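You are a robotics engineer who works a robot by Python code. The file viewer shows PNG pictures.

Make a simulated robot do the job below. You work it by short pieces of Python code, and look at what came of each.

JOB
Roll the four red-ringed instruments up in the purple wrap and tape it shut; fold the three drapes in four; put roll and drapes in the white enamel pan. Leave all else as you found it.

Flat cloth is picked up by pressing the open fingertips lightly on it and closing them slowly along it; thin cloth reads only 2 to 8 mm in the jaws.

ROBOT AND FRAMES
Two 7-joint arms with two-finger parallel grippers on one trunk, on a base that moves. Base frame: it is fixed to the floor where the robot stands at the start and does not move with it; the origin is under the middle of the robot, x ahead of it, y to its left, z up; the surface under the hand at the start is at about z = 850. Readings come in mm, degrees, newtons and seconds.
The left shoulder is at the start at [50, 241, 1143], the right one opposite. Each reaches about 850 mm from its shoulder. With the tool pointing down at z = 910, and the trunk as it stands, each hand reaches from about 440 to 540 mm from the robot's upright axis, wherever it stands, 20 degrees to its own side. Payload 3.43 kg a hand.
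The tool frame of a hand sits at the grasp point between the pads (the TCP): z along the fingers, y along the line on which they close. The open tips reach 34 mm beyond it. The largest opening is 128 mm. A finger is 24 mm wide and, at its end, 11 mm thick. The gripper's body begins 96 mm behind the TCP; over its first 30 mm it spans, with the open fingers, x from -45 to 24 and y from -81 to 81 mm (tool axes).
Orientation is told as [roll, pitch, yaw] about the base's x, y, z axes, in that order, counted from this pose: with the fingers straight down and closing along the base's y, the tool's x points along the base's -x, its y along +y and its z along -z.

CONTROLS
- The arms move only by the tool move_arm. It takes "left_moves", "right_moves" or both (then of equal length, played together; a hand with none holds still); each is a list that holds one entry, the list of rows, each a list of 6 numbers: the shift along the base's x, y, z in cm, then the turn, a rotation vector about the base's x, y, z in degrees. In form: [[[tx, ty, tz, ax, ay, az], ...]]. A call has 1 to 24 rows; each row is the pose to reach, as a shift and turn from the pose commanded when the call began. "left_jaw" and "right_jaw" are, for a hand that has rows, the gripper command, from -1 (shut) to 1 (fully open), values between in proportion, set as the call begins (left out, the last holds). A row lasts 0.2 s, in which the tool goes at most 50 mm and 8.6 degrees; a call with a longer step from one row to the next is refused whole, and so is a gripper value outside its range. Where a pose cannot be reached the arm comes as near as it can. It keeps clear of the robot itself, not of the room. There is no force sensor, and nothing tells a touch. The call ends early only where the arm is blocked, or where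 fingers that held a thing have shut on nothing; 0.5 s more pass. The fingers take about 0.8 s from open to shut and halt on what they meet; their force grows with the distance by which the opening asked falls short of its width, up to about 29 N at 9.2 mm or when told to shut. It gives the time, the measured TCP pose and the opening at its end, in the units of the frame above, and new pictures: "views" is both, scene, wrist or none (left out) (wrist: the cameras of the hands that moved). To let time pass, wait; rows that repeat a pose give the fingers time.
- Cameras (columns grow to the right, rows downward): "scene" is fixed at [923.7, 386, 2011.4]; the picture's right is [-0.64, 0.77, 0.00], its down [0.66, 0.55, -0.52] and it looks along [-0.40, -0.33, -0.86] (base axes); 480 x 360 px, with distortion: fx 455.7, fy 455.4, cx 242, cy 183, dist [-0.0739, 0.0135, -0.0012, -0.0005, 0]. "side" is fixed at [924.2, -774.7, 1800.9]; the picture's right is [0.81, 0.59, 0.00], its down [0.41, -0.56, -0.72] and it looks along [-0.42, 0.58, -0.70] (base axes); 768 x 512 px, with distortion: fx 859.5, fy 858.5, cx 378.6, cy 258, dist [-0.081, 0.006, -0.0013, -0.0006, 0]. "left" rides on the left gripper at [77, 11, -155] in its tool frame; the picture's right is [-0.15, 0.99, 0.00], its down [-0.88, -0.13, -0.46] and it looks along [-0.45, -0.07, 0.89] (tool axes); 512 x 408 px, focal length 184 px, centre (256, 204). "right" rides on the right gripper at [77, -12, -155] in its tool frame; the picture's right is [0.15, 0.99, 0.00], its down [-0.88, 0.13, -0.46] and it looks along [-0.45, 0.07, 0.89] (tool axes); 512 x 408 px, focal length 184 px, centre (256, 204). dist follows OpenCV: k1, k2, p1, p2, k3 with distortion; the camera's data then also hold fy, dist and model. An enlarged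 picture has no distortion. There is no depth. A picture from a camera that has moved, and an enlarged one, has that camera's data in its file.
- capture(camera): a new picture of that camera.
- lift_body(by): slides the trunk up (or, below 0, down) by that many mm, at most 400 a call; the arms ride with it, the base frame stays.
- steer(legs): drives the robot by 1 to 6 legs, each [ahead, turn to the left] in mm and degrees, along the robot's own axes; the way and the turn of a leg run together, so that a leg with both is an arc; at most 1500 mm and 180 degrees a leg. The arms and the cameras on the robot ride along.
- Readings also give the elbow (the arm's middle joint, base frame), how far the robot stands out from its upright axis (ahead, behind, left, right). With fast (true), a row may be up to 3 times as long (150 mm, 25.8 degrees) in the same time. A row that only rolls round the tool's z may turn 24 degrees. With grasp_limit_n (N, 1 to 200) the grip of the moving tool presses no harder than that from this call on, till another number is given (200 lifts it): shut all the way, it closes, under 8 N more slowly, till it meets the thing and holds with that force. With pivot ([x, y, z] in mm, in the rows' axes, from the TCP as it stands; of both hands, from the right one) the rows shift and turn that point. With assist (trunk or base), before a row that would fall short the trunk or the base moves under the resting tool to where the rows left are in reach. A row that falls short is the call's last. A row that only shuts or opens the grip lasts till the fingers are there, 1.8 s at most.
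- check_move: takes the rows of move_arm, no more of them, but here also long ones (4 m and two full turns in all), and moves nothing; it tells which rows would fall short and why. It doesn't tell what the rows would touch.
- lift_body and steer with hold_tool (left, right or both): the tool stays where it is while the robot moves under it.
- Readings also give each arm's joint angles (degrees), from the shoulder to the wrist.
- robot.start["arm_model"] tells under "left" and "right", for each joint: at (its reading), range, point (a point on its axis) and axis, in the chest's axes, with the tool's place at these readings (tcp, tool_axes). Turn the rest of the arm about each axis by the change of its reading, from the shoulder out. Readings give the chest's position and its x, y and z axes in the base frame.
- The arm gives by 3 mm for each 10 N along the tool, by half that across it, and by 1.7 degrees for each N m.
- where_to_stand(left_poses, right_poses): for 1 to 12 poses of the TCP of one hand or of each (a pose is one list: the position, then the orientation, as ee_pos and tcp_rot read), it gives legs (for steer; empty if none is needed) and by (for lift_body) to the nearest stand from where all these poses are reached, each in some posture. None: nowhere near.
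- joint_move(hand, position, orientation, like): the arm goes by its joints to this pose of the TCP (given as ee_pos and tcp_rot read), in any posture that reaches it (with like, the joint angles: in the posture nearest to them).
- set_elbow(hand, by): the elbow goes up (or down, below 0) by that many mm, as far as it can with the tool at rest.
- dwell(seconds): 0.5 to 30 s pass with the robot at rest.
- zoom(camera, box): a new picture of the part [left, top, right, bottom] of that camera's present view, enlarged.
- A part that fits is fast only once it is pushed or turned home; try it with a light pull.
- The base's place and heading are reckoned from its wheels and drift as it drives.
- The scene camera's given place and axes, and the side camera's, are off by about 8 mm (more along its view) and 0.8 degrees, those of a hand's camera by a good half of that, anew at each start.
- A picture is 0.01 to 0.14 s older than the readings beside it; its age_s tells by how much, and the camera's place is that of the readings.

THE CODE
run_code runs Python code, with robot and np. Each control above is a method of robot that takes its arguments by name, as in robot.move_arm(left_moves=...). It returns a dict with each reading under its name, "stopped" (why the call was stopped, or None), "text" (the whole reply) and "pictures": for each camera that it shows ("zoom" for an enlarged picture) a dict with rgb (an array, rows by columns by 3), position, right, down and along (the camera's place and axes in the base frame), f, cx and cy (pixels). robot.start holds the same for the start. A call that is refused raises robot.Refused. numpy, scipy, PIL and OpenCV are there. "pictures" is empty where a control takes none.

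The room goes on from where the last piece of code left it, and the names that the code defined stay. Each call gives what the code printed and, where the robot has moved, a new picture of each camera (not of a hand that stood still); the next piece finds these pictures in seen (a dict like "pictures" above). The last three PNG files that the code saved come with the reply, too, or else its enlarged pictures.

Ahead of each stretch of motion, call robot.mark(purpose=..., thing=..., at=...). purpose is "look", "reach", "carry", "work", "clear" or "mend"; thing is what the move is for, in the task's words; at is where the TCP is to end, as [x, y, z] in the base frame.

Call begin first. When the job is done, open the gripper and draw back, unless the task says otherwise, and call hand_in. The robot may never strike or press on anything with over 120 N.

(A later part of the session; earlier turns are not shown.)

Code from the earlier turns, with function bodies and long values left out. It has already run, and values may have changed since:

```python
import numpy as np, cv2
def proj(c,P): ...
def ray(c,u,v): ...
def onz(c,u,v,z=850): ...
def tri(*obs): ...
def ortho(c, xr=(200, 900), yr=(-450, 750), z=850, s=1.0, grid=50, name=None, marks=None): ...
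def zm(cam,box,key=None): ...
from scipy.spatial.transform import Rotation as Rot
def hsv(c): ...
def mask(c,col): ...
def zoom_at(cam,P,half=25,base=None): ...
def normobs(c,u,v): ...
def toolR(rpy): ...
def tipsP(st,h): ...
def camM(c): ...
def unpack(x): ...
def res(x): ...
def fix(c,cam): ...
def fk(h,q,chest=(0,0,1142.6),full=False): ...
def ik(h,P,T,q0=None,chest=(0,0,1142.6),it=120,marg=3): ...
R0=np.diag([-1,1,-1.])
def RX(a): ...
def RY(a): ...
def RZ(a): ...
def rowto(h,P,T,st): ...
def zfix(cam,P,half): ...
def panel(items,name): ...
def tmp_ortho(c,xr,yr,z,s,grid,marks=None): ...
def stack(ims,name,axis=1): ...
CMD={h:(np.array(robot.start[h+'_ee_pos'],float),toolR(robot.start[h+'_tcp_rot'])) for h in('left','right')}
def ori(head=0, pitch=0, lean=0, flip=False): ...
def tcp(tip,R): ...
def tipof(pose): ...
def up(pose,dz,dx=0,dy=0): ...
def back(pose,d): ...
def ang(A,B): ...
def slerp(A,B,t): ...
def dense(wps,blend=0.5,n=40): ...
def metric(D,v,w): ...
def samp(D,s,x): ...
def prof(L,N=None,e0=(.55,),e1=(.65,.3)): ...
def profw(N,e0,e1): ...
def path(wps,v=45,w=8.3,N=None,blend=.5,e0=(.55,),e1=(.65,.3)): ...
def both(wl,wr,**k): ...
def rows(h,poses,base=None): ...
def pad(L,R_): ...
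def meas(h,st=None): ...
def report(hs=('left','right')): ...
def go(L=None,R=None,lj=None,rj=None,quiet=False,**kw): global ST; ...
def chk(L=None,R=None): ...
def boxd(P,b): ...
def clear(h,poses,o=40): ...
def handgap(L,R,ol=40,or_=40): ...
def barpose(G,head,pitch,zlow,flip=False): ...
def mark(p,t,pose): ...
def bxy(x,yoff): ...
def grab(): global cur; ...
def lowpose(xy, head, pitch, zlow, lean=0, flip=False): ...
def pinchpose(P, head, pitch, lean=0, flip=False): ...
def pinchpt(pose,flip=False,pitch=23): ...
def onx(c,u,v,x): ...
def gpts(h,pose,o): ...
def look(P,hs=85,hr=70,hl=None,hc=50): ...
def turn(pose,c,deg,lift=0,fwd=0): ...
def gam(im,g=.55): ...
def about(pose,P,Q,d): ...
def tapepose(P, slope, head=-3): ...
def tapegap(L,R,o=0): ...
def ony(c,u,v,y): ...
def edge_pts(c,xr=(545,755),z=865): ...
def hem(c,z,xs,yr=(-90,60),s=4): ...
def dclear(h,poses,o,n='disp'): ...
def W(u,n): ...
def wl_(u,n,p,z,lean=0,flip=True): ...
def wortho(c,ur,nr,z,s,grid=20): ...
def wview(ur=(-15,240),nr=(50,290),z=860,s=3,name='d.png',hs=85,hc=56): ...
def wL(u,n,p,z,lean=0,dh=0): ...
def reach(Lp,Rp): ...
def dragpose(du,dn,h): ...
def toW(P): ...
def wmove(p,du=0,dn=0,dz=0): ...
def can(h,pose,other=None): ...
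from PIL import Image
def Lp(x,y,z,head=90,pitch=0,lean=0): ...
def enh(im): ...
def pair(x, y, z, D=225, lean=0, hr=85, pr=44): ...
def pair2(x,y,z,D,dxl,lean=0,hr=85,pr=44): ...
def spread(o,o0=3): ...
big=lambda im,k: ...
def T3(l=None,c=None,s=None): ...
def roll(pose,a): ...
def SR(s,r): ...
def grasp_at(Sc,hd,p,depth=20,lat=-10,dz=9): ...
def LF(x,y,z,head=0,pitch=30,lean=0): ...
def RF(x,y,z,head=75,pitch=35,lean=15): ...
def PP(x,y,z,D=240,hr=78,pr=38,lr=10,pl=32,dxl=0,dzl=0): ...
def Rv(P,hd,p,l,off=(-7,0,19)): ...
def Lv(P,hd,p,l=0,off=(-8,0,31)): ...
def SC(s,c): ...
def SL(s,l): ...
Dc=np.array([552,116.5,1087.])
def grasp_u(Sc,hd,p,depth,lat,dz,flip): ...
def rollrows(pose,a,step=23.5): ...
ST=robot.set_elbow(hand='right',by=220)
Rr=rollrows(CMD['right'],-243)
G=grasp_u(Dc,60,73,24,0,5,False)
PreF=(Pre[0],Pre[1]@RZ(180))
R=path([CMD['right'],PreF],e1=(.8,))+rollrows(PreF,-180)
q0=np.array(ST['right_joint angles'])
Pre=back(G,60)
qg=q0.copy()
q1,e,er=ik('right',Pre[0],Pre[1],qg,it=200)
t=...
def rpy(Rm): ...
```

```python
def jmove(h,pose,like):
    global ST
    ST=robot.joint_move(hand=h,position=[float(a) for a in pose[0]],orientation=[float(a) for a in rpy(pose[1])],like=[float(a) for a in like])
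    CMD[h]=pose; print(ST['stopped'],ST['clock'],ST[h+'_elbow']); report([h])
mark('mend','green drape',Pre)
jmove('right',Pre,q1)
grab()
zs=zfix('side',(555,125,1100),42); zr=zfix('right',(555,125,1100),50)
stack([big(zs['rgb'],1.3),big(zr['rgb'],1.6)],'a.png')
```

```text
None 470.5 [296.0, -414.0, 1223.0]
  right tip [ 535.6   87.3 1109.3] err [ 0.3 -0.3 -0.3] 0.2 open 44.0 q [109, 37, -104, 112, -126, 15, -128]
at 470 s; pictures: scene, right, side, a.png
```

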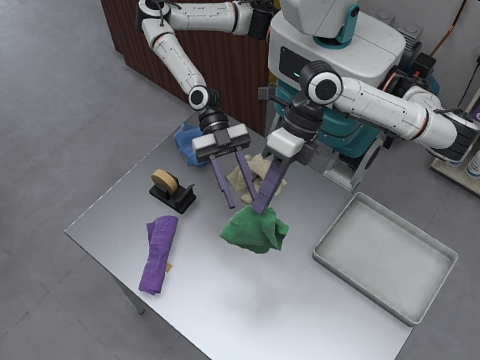

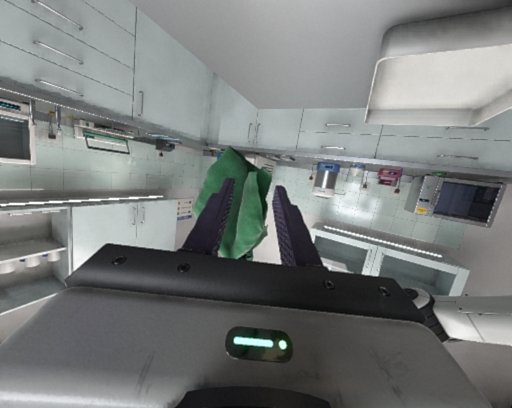

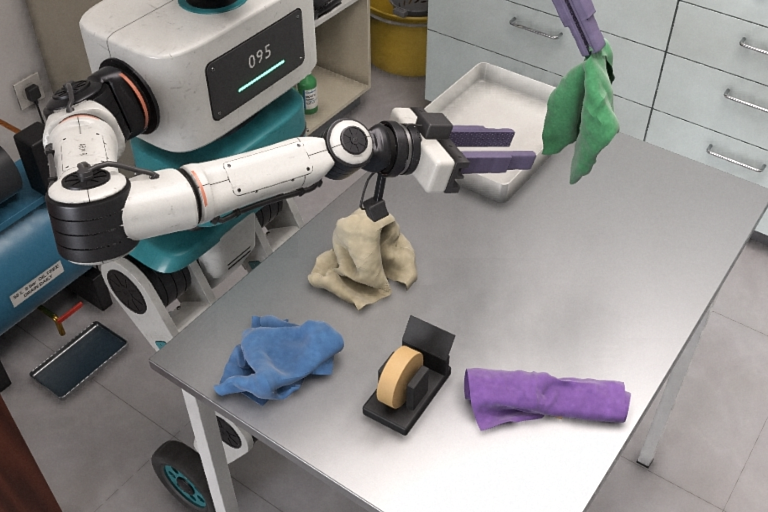

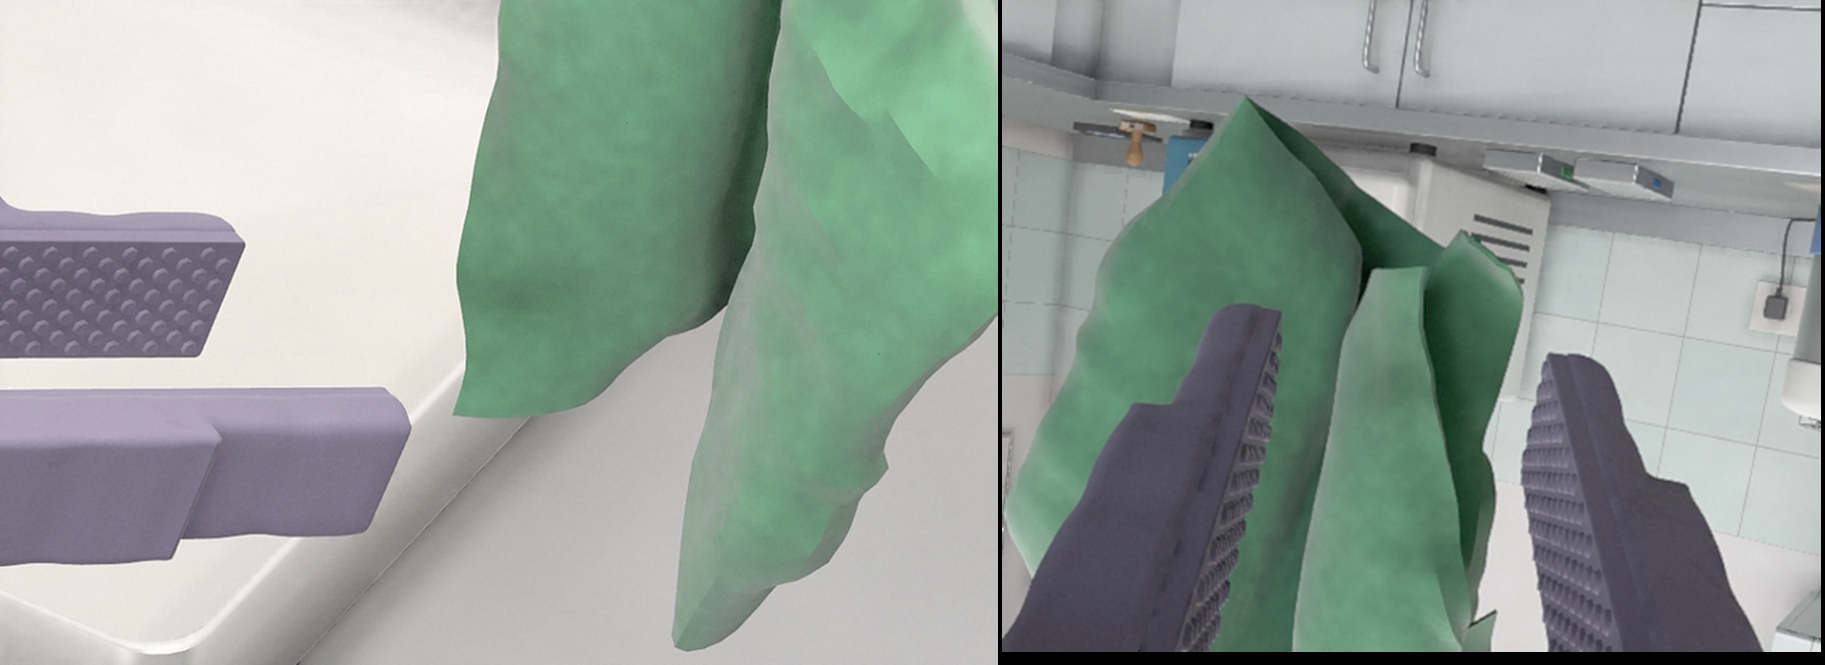

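```python
r=SR((454,415),(1426,268)); print(r, SR((590,403),(1370,270)), SR((458,270),(1430,400)))
Dc=r[0]
G=grasp_u(Dc,60,73,20,-4,4,False)
R=path([CMD['right'],G],v=18,e1=(.7,.4))
t=chk(None,R)
if 'every row' in t and r[1][0]<2:
    go(None,R,rj=26); print(ST['right_elbow'])
    grab()
    zs=zfix('side',(555,125,1100),42); zr=zfix('right',(555,125,1100),50)
    stack([big(zs['rgb'],1.3),big(zr['rgb'],1.6)],'a.png')
```

```text
(array([ 551.3,  117.2, 1086.5]), array([0.6, 0.6])) (array([ 570.8,  130.4, 1089. ]), array([0.2, 0.2])) (array([ 547. ,  120.4, 1112.8]), array([0.2, 0.2]))
chk 5 every row is in reach
t 471.9 rows 5 chest z 1142.6
  right tip [ 564.8  132.4 1090.5] err [-0.  -0.1  0.1] 0.1 open 25.9 q [104, 28, -102, 102, -129, 15, -127]
[326.0, -369.0, 1205.0]
at 472 s; pictures: scene, right, side, a.png
```

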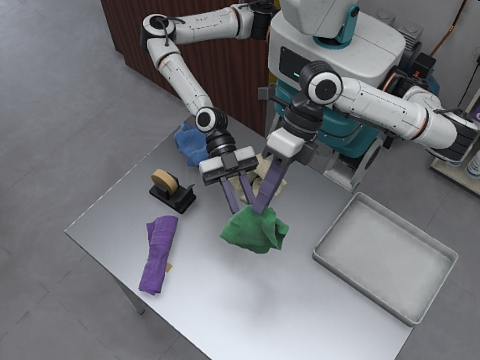

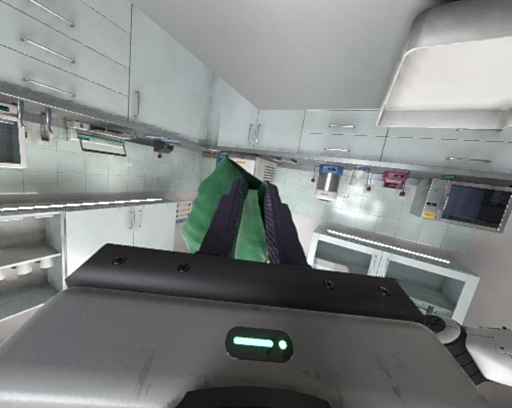

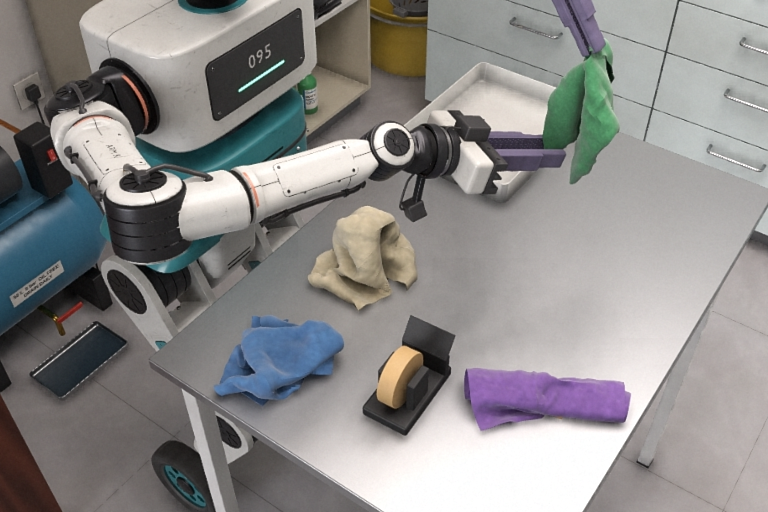

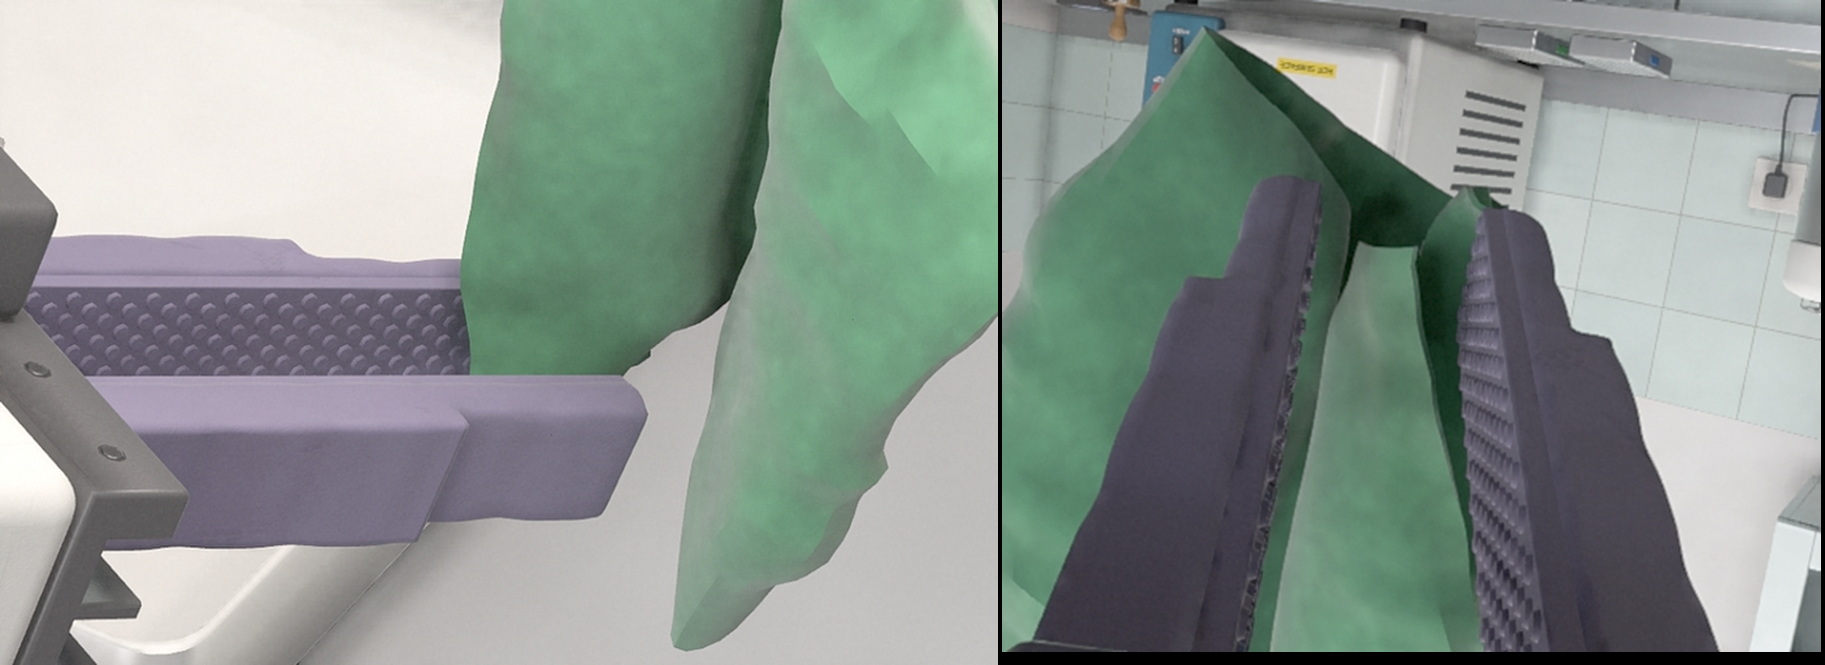

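```python
go(None,[G],rj=0,grasp_limit_n=16)
def rr(pose,a): return (pose[0],pose[1]@RZ(a))
Rtop=RF(550,120,1300,50,48,0)
wr=[CMD['right'],rr(tcp((540,85,1190),ori(56,64,0,False)),35),rr(tcp((548,112,1290),ori(52,55,0,False)),75)]
wl=[CMD['left'],LF(603,232,1205,-62,42,18),LF(595,225,1180,-55,55,5)]
print(np.round(CMD['left'][1],2), np.round(wl[1][1],2), ang(CMD['left'][1],wl[1][1]))
L,R=both(wl,wr,v=30)
print([round(np.linalg.norm(tipof(a)-tipof(b))) for a,b in zip(L,R)]); t=chk(L,R); handgap(L,R,4,4)
Lpre=LF(520,275,1075,-48,72,0)
L2,R2=both([L[-1],back(L[-1],45),Lpre],[R[-1],Rtop],v=35)
t2=chk(L+L2,R+R2); handgap(L2,R2,30,4); clear('left',L2,30); print(len(L2))
```

```text
t 473.2 rows 1 chest z 1142.6
  right tip [ 564.8  132.4 1090.3] err [-0.  -0.1 -0.1] 0.1 open 1.9 q [104, 28, -102, 102, -129, 15, -127]
[[ 0.07 -0.81  0.59]
 [-1.   -0.09 -0.  ]
 [ 0.05 -0.59 -0.81]] [[ 0.53 -0.84  0.11]
 [-0.56 -0.45 -0.7 ]
 [ 0.64  0.31 -0.71]] 66.45216868478752
[142, 126, 118, 116, 120, 126, 133, 141, 149, 155, 161, 165]
chk 12 every row is in reach
handgap (np.float64(87.9), 3, 'fing', 'fing')
chk 27 right hand would fall short: row 23, 24 (row 23: joint 7 at its end (1 is at the shoulder); short by 1.0 mm and 172.0 degrees; another posture of the arm reaches the last pose; with assist the robot looks for a place from which the rows are in reach)
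handgap (np.float64(134.4), 0, 'fing', 'fing')
left clear {}
15
at 474 s; pictures: scene, right, side
```

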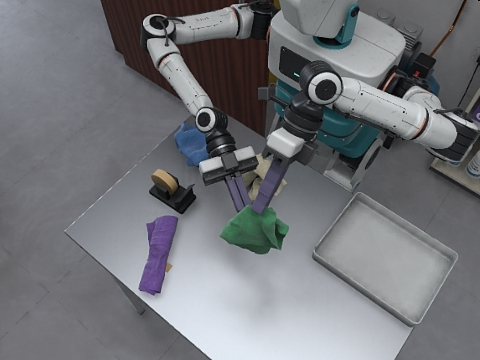

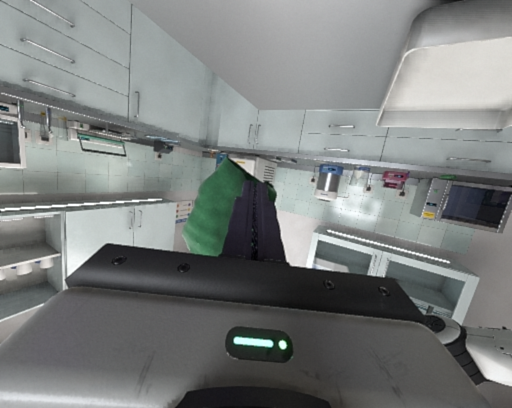

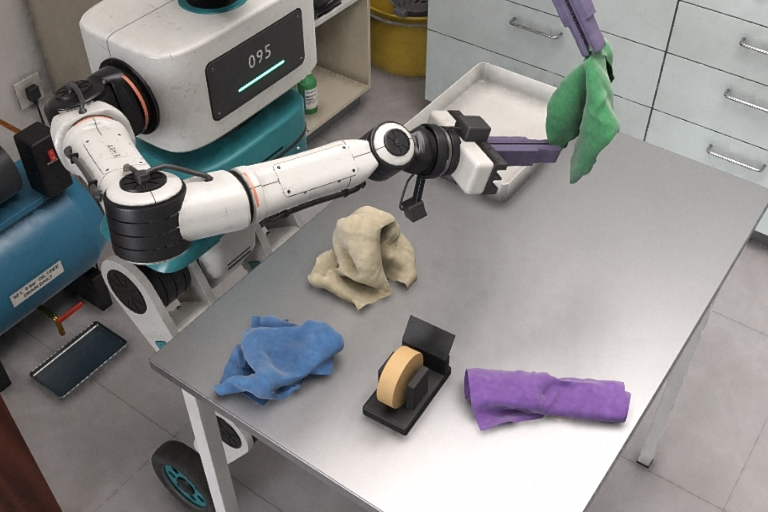

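```python
mark('mend','green drape',R[-1])
go(L,R); print(ST['right_elbow'],ST['left_elbow'])
t2=chk(L2,R2)
if 'every row' in t2 and ST['right_opening']>1:
    go([CMD['left']],lj=36,grasp_limit_n=20)
    go(L2,R2); print(ST['right_elbow'],ST['left_elbow'])
    robot.dwell(seconds=3)
    grab()
    zs=zfix('side',(550,130,1070),125); zc=zfix('scene',(550,130,1080),60); zl=zfix('left',(550,130,1030),110)
    stack([big(zs['rgb'],1.3),big(zl['rgb'],1.6)],'a.png'); Image.fromarray(big(zc['rgb'],1.6)).save('b.png')
```

```text
t 476.4 rows 12 chest z 1142.7
  left tip [ 594.5  224.  1182.2] err [-0.4 -0.7  1.9] 0.7 open 3.3 q [103, 57, -73, 77, -57, 72, -28]
  right tip [ 547.6  113.9 1288.5] err [-0.3  1.7 -1.5] 0.3 open 1.9 q [130, 17, -90, 76, -68, 55, -89]
[283.0, -310.0, 1336.0] [227.0, 492.0, 1190.0]
chk 15 every row is in reach
t 477.8 rows 1 chest z 1142.6
  left tip [ 594.8  225.8 1180.1] err [-0.1  0.8  0.1] 0.1 open 36.3 q [103, 57, -74, 77, -57, 73, -28]
t 481.6 rows 15 chest z 1142.1
  left tip [ 520.2  275.7 1074.8] err [ 0.2  0.7 -0.2] 0.1 open 36.3 q [80, 92, -77, 112, -36, 34, -56]
  right tip [ 550.2  119.8 1299.7] err [ 0.1 -0.2 -0.4] 0.2 open 1.9 q [140, 7, -104, 62, -49, 60, 7]
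[254.0, -262.0, 1376.0] [60.0, 552.0, 1145.0]
at 487 s; pictures: scene, right, left, side, a.png, b.png
```

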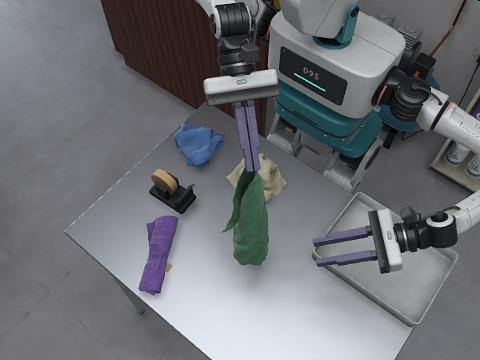

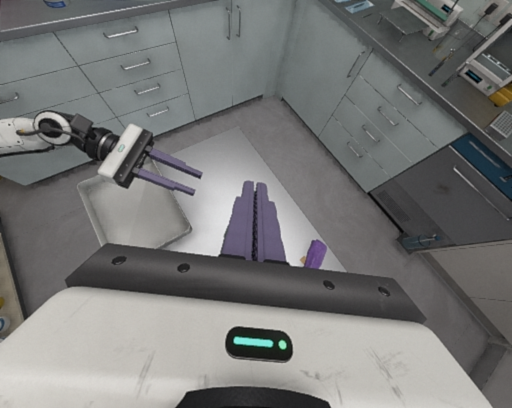

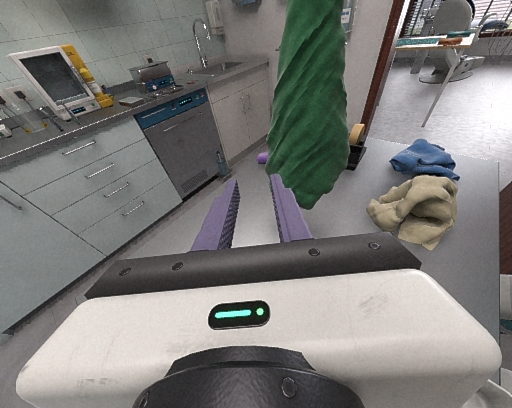

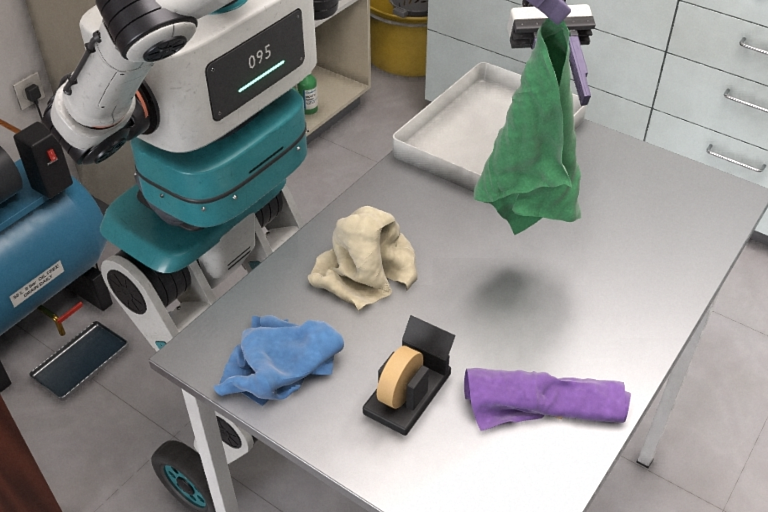

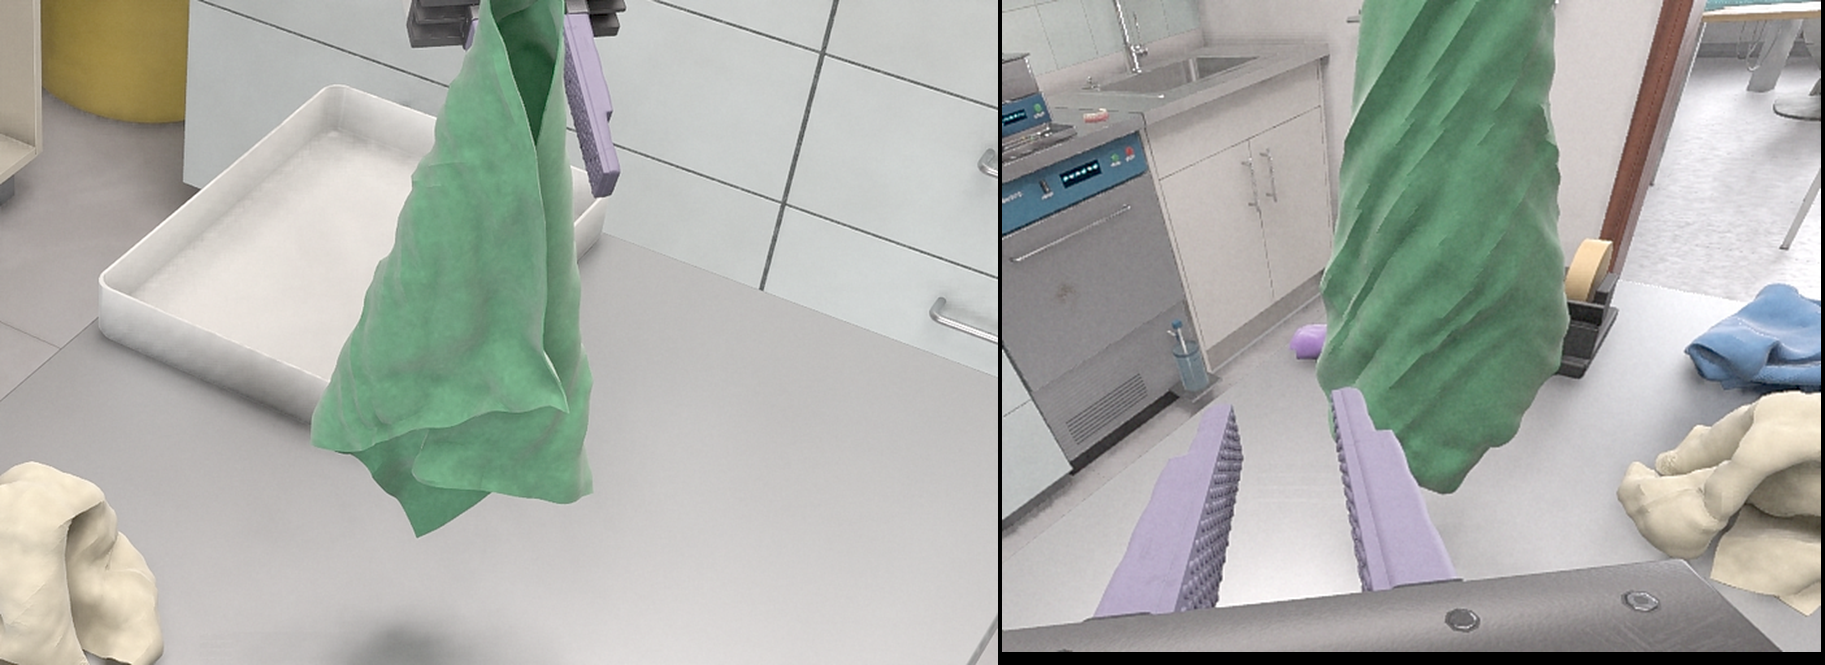

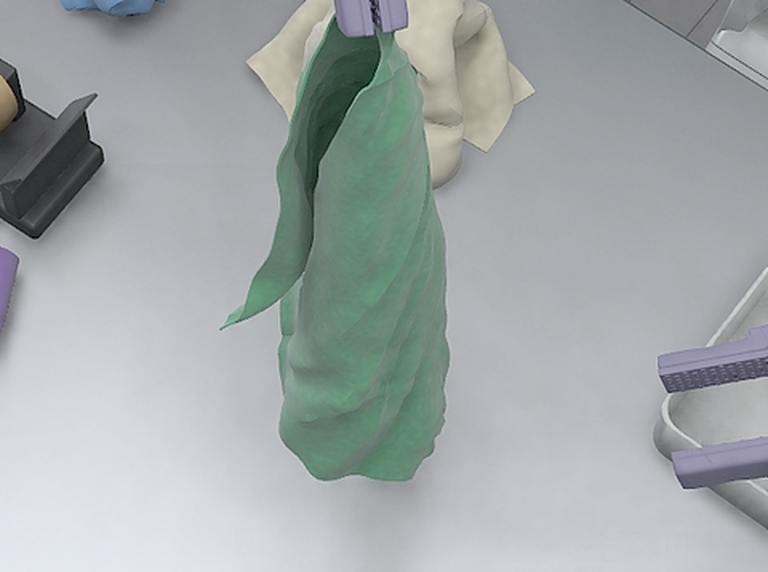

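```python
T3=up(roll(CMD['right'],-85),20,-10,25)
R=path([CMD['right'],T3],e0=(.4,.7),e1=(.7,.35))
t=chk(None,R); handgap([CMD['left']],R,36,3)
if 'every row' in t:
    mark('mend','green drape',T3)
    go(None,R); print(ST['right_elbow'])
    robot.dwell(seconds=3)
    grab()
    zs=zfix('side',(540,145,1050),90); zc=zfix('scene',(540,145,1080),55); zl=zfix('left',(540,150,1020),100)
    stack([big(zs['rgb'],1.3),big(zl['rgb'],1.6)],'a.png'); Image.fromarray(big(zc['rgb'],1.6)).save('b.png')
```

```text
chk 13 every row is in reach
handgap (np.float64(245.5), 0, 'fing', 'fing')
t 489.5 rows 13 chest z 1142.1
  right tip [ 539.8  144.8 1319.7] err [-0.2 -0.1 -0.3] 0.1 open 1.9 q [147, 0, -114, 55, -33, 59, 87]
[227.0, -223.0, 1397.0]
at 493 s; pictures: scene, right, side, a.png, b.png
```

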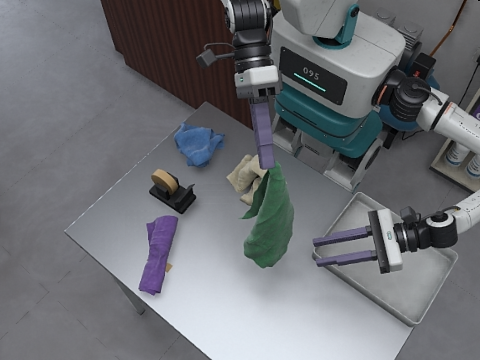

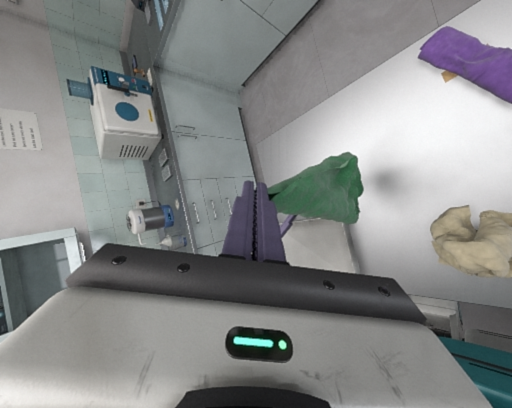

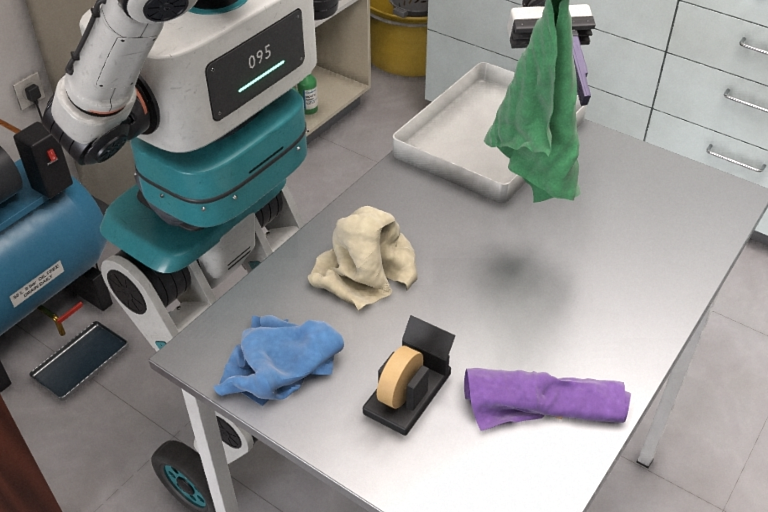

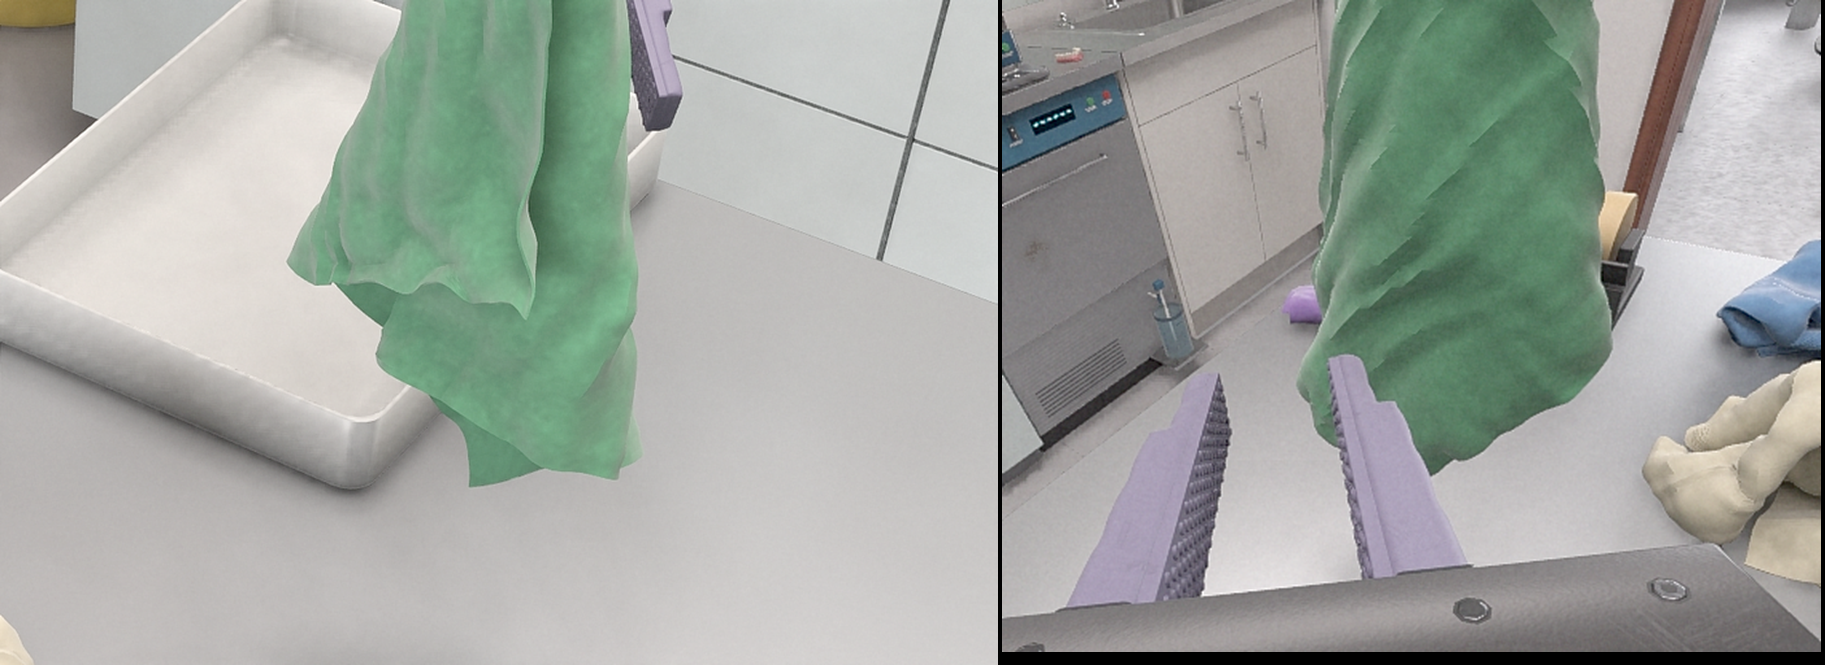

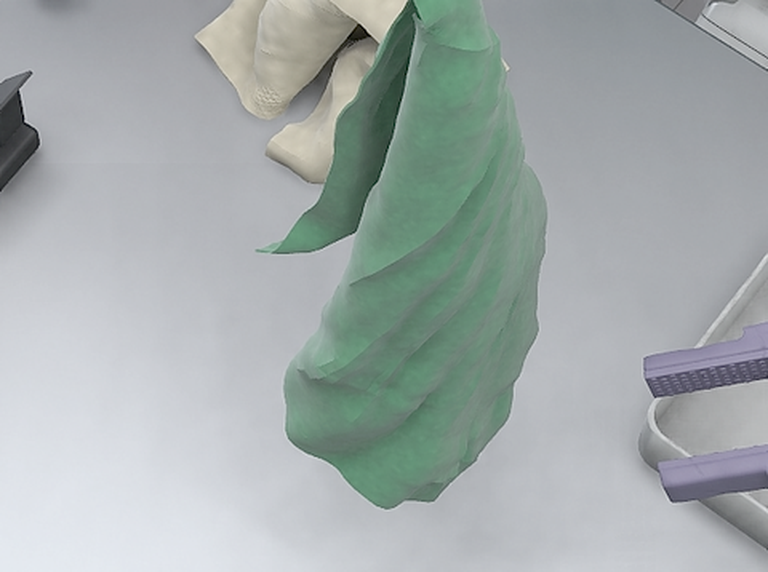

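```python
for P in [roll(RF(575,15,1320,-15,42,0),-20),roll(RF(560,20,1310,-10,42,0),-30),roll(RF(560,10,1310,-20,48,0),-15)]:
    print(can('right',P))
T4=roll(RF(565,15,1315,-15,44,0),-22)
L4=LF(505,170,1050,-48,74,0)
L,R=both([CMD['left'],L4],[CMD['right'],T4],e0=(.3,.65),e1=(.7,.35),w=6.5)
t=chk(L,R); handgap(L,R,36,3); clear('left',L,36)
q1,e,er=ik('right',T4[0],T4[1],ST['right_joint angles']); print(q1.round(),e,fk('right',q1,full=True)[2][3].round())
```

```text
the arm would meet the robot's body; short by 14.0 mm and 6.0 degrees;
ok
ok
chk 10 every row is in reach
handgap (np.float64(250.3), 0, 'fing', 'fing')
left clear {}
[ 154.  -16. -131.   43.  -49.   85.   80.] 0.001976191380239837 [ 192. -140. 1400.]
at 493 s; pictures: scene, side
```

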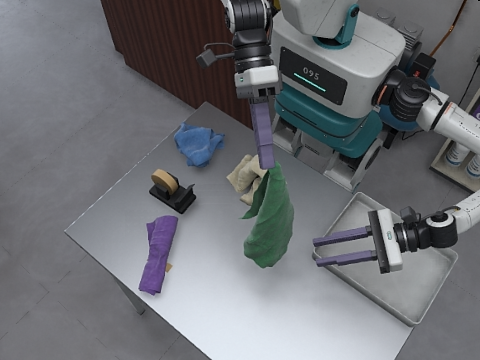

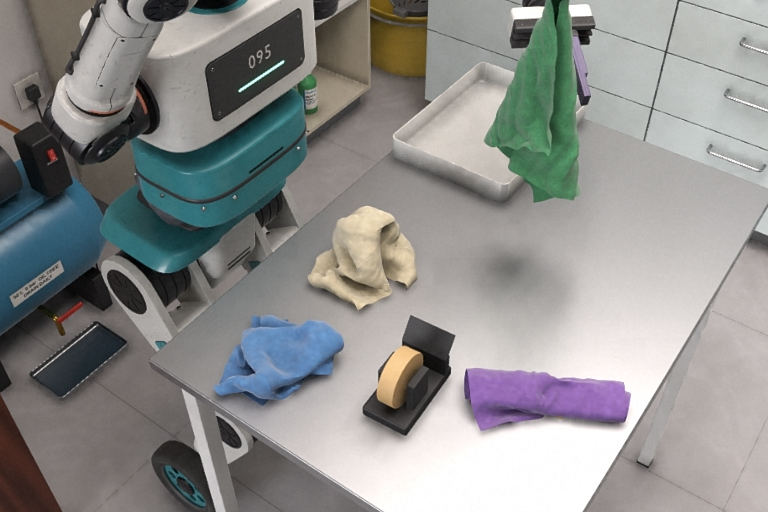

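```python
mark('mend','green drape',T4)
go(L,R); print(ST['right_elbow'])
robot.dwell(seconds=3)
grab()
zs=zfix('side',(560,15,1040),90); zc=zfix('scene',(560,15,1080),55); zl=zfix('left',(560,20,1010),95)
stack([big(zs['rgb'],1.3),big(zl['rgb'],1.6)],'a.png'); Image.fromarray(big(zc['rgb'],1.6)).save('b.png')
```

```text
t 495.2 rows 10 chest z 1142.9
  left tip [ 504.9  169.6 1050.1] err [-0.1 -0.4  0.1] 0.1 open 36.3 q [77, 85, -81, 127, -70, 15, -23]
  right tip [ 565.2   14.5 1315.8] err [ 0.1 -0.5  0.7] 0.2 open 1.9 q [149, -13, -118, 43, -62, 89, 83]
[210.0, -154.0, 1394.0]
at 500 s; pictures: scene, right, left, side, a.png, b.png
```

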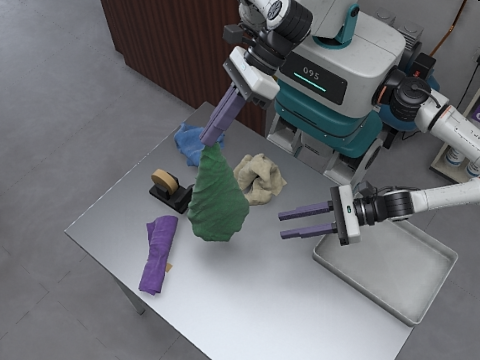

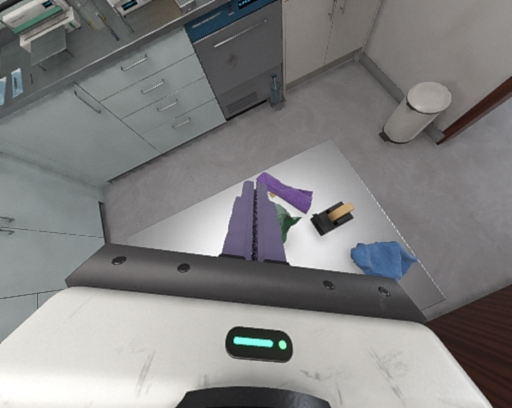

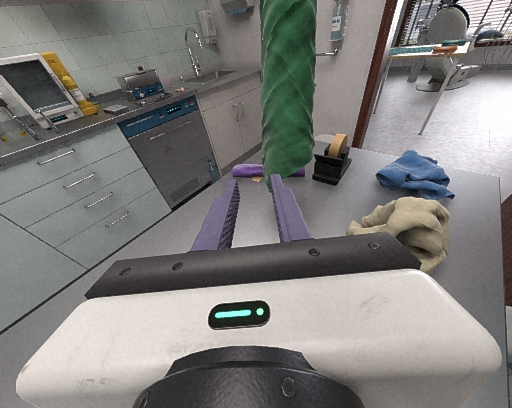

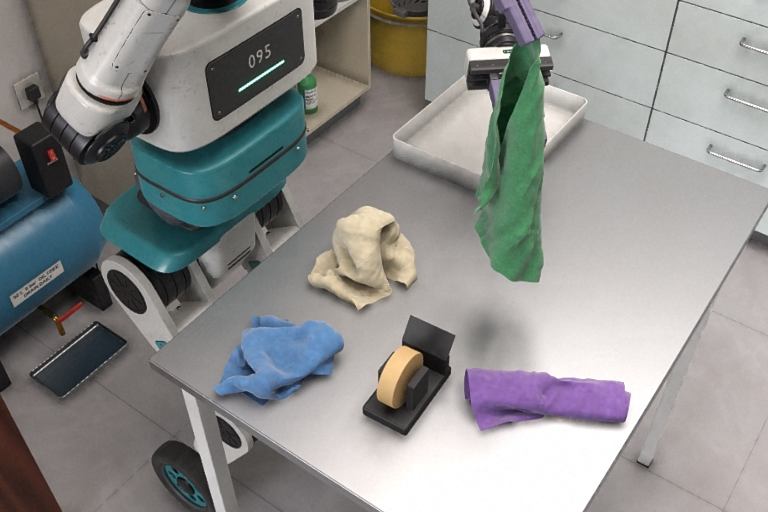

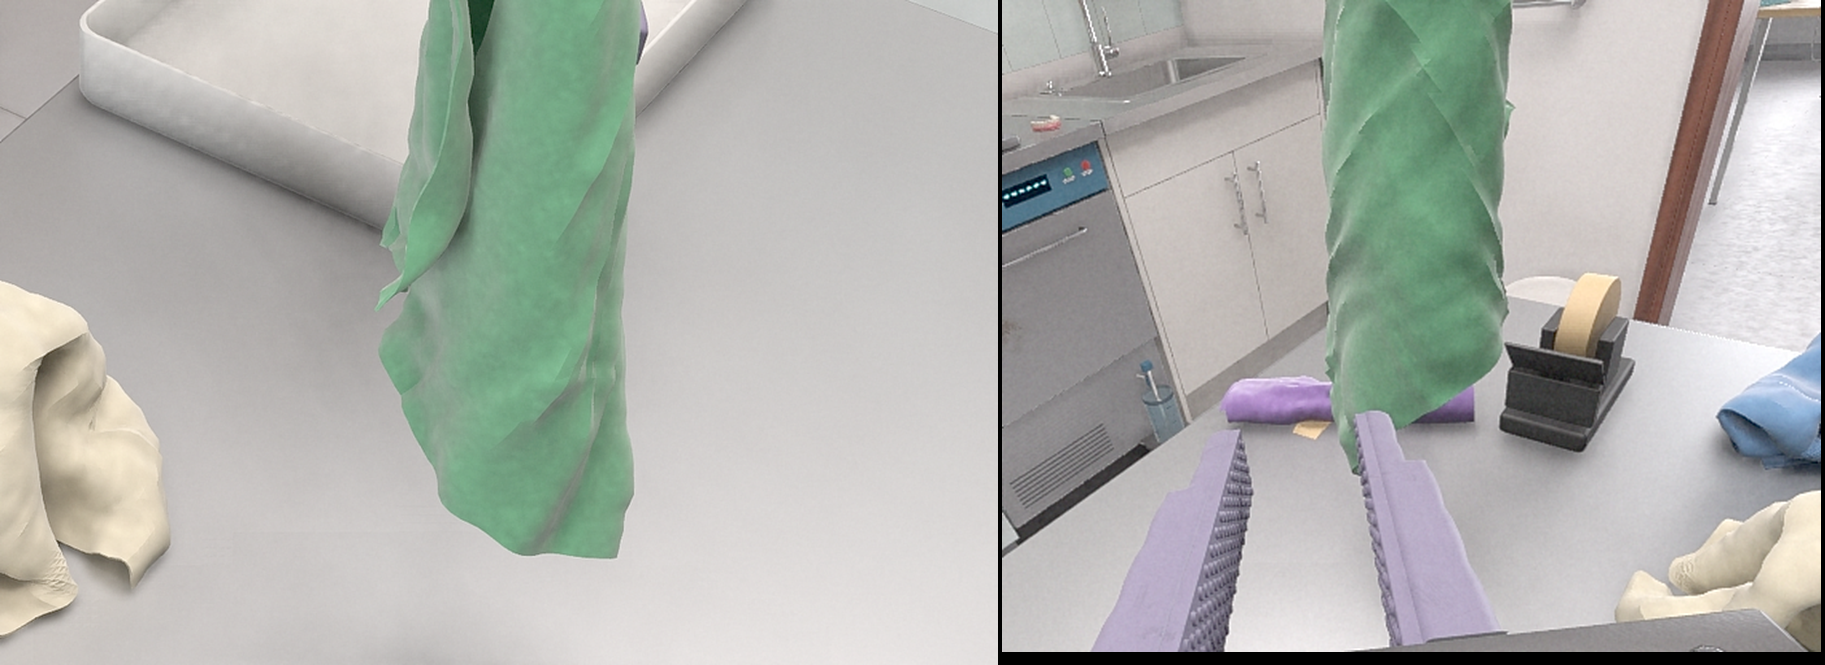

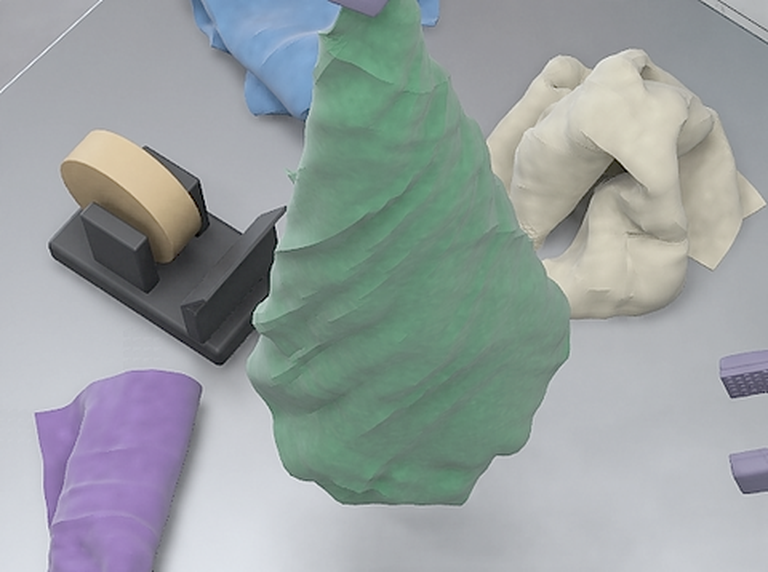

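```python
P0=tipof(CMD['right'])
for nm,px in [('c260',(378,308)),('c320a',(380,350)),('c320b',(405,393)),('fold',(383,243)),('low',(618,556))]:
    print(nm,[(onz(zs,px[0]/1.3,px[1]/1.3,z).round().tolist(),round(np.linalg.norm(onz(zs,px[0]/1.3,px[1]/1.3,z)-P0))) for z in (980,1010,1040,1070)])
print('c260',tri((zs,378/1.3,308/1.3),(zl,(1512-1002)/1.6,106/1.6),(zc,288/1.6,177/1.6)))
print('foldL',tri((zs,383/1.3,243/1.3),(zl,(1500-1002)/1.6,365/1.6)))
z2=zfix('side',(530,0,1030),38); z3=zfix('right',(545,0,1030),32)
stack([big(z2['rgb'],1.3),big(z3['rgb'],1.6)],'a.png')
```

```text
c260 [([484.0, 65.0, 980.0], 348), ([500.0, 34.0, 1010.0], 312), ([516.0, 3.0, 1040.0], 280), ([532.0, -28.0, 1070.0], 251)]
c320a [([498.0, 44.0, 980.0], 343), ([513.0, 14.0, 1010.0], 309), ([529.0, -16.0, 1040.0], 279), ([545.0, -46.0, 1070.0], 253)]
c320b [([518.0, 28.0, 980.0], 338), ([533.0, -1.0, 1010.0], 307), ([548.0, -31.0, 1040.0], 279), ([563.0, -60.0, 1070.0], 256)]
fold [([465.0, 100.0, 980.0], 360), ([482.0, 68.0, 1010.0], 321), ([499.0, 36.0, 1040.0], 284), ([515.0, 4.0, 1070.0], 250)]
low [([627.0, -2.0, 980.0], 341), ([638.0, -30.0, 1010.0], 317), ([648.0, -59.0, 1040.0], 297), ([659.0, -87.0, 1070.0], 282)]
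c260 (array([ 547.6,  -52.9, 1095.7]), array([1.7, 1. , 1.4]))
foldL (array([ 491.2,   53.6, 1024.1]), array([1.6, 1.6]))
at 500 s; pictures: a.png
```

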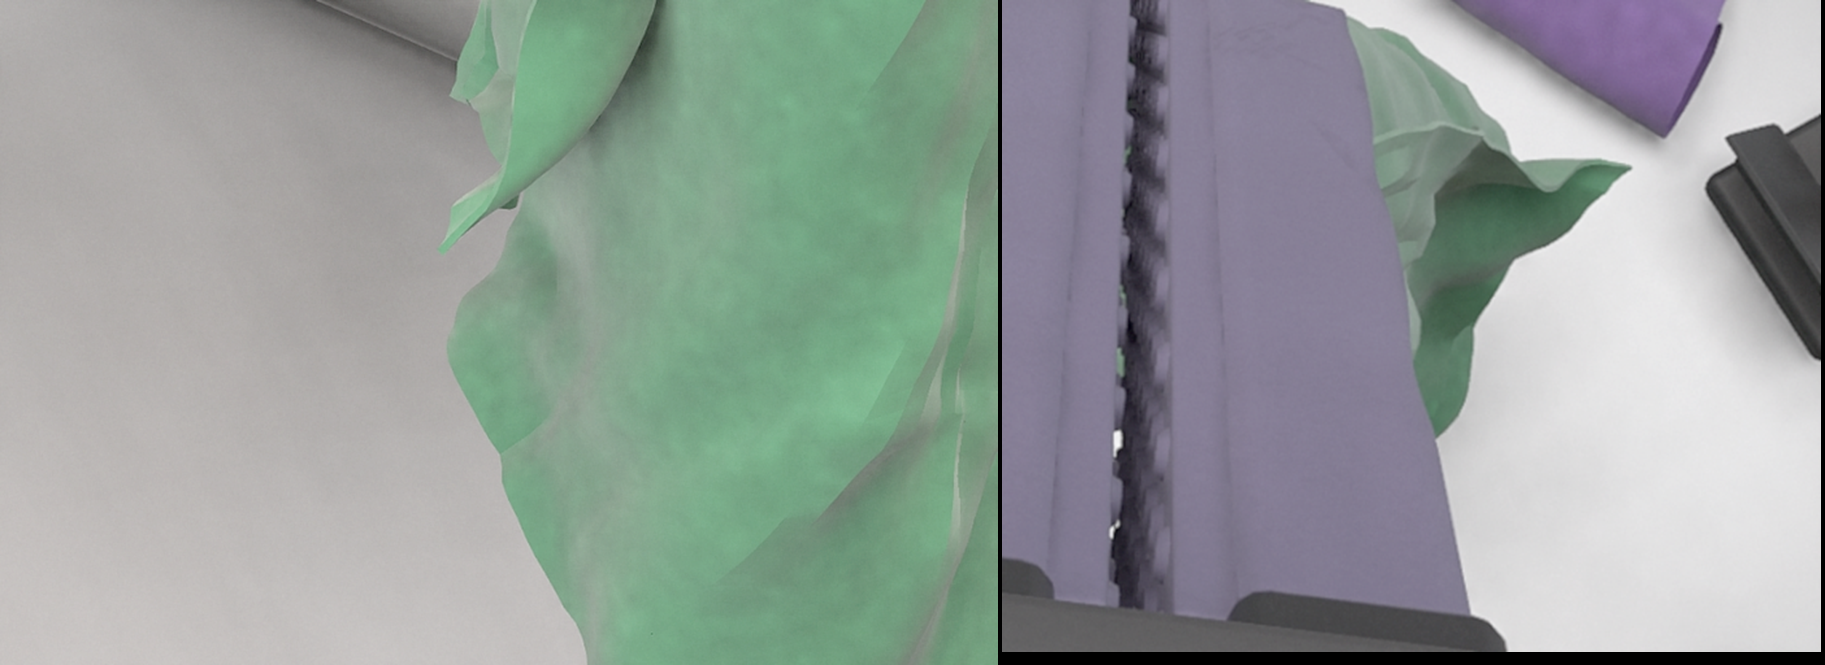

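```python
for dx,dy in [(0,0),(40,20),(70,30)]:
    Rp=tcp(tipof(CMD['right'])+[dx,dy,10],ori(-15,44+dx*0.15,0,True)); Rp=roll(Rp,-22)
    for hd,p in [(-15,80),(-25,80),(-20,70)]:
        G=tcp((535+dx,0+dy,1030),ori(hd,p,0,True))
        L,R=both([CMD['left'],back(G,75),G],[CMD['right'],Rp])
        a={'left_moves':[rows('left',L)],'right_moves':[rows('right',R)]}
        print(dx,hd,p,robot.check_move(**a)['text'][:110])
```

```text
0 -15 80 left hand would fall short: row 3, 4, 5, 6, 7 (row 3: joint 4, 5 at its end (1 is at the shoulder); short by 3
0 -25 80 left hand would fall short: row 3, 4, 5, 6, 7 (row 3: joint 4, 5 at its end (1 is at the shoulder); short by 2
0 -20 70 left hand would fall short: row 3, 4 (row 3: joint 4 at its end (1 is at the shoulder); short by 25.0 mm and 4
40 -15 80 left hand would fall short: row 4, 5, 6, 7 (row 4: joint 4, 5 at its end (1 is at the shoulder); short by 31.0
40 -25 80 left hand would fall short: row 4, 5, 6 (row 4: joint 5 at its end (1 is at the shoulder); short by 40.0 mm an
40 -20 70 right hand would fall short: row 3, 4, 5, 6, 7 (row 3: the arm would meet the robot's body; short by 4.0 mm an
70 -15 80 left hand would fall short: row 4, 5, 6, 7 (row 4: joint 5 at its end (1 is at the shoulder); short by 29.0 mm
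70 -25 80 left hand would fall short: row 4, 5, 6 (row 4: joint 5 at its end (1 is at the shoulder); short by 28.0 mm an
70 -20 70 right hand would fall short: row 3, 4, 5, 6, 7 (row 3: the arm would meet the robot's body; short by 16.0 mm a
at 500 s; pictures: scene, side
```

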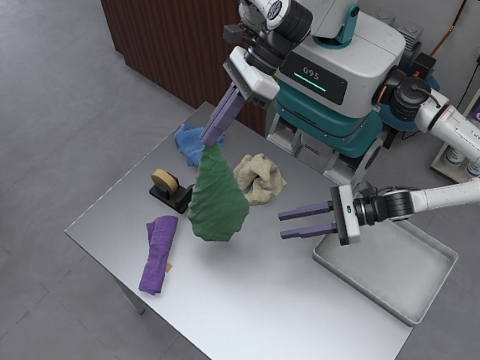

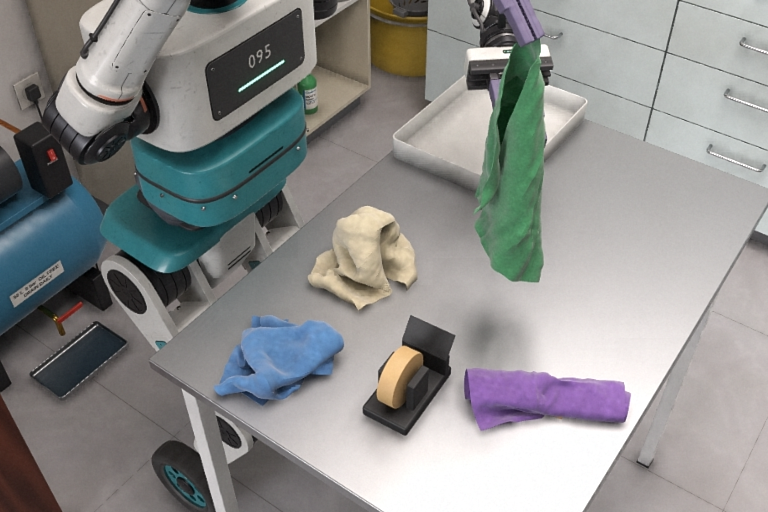

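```python
A1=roll(RF(530,70,1290,40,32,0),45); A2=roll(RF(520,85,1290,58,30,0),150)
Lb=LF(490,235,1085,-55,74,0)
L,R=both([CMD['left'],Lb],[CMD['right'],A1],e0=(.4,.7),e1=(1,))
t=chk(L,R); handgap(L,R,36,3); print(len(R))
q=np.array(ST['right_joint angles'])
for P in R[::3]+path([A1,A2])[::3]+[A2]:
    q,e,er=ik('right',P[0],P[1],q); 
print(q.round(),e,fk('right',q,full=True)[2][3].round())
```

```text
chk 15 every row is in reach
handgap (np.float64(239.8), 14, 'fing', 'fing')
15
[ 130.   -3.  -80.   37.  -64.   95. -156.] 0.0677075094818269 [ 283. -206. 1345.]
at 500 s; pictures: scene, side
```

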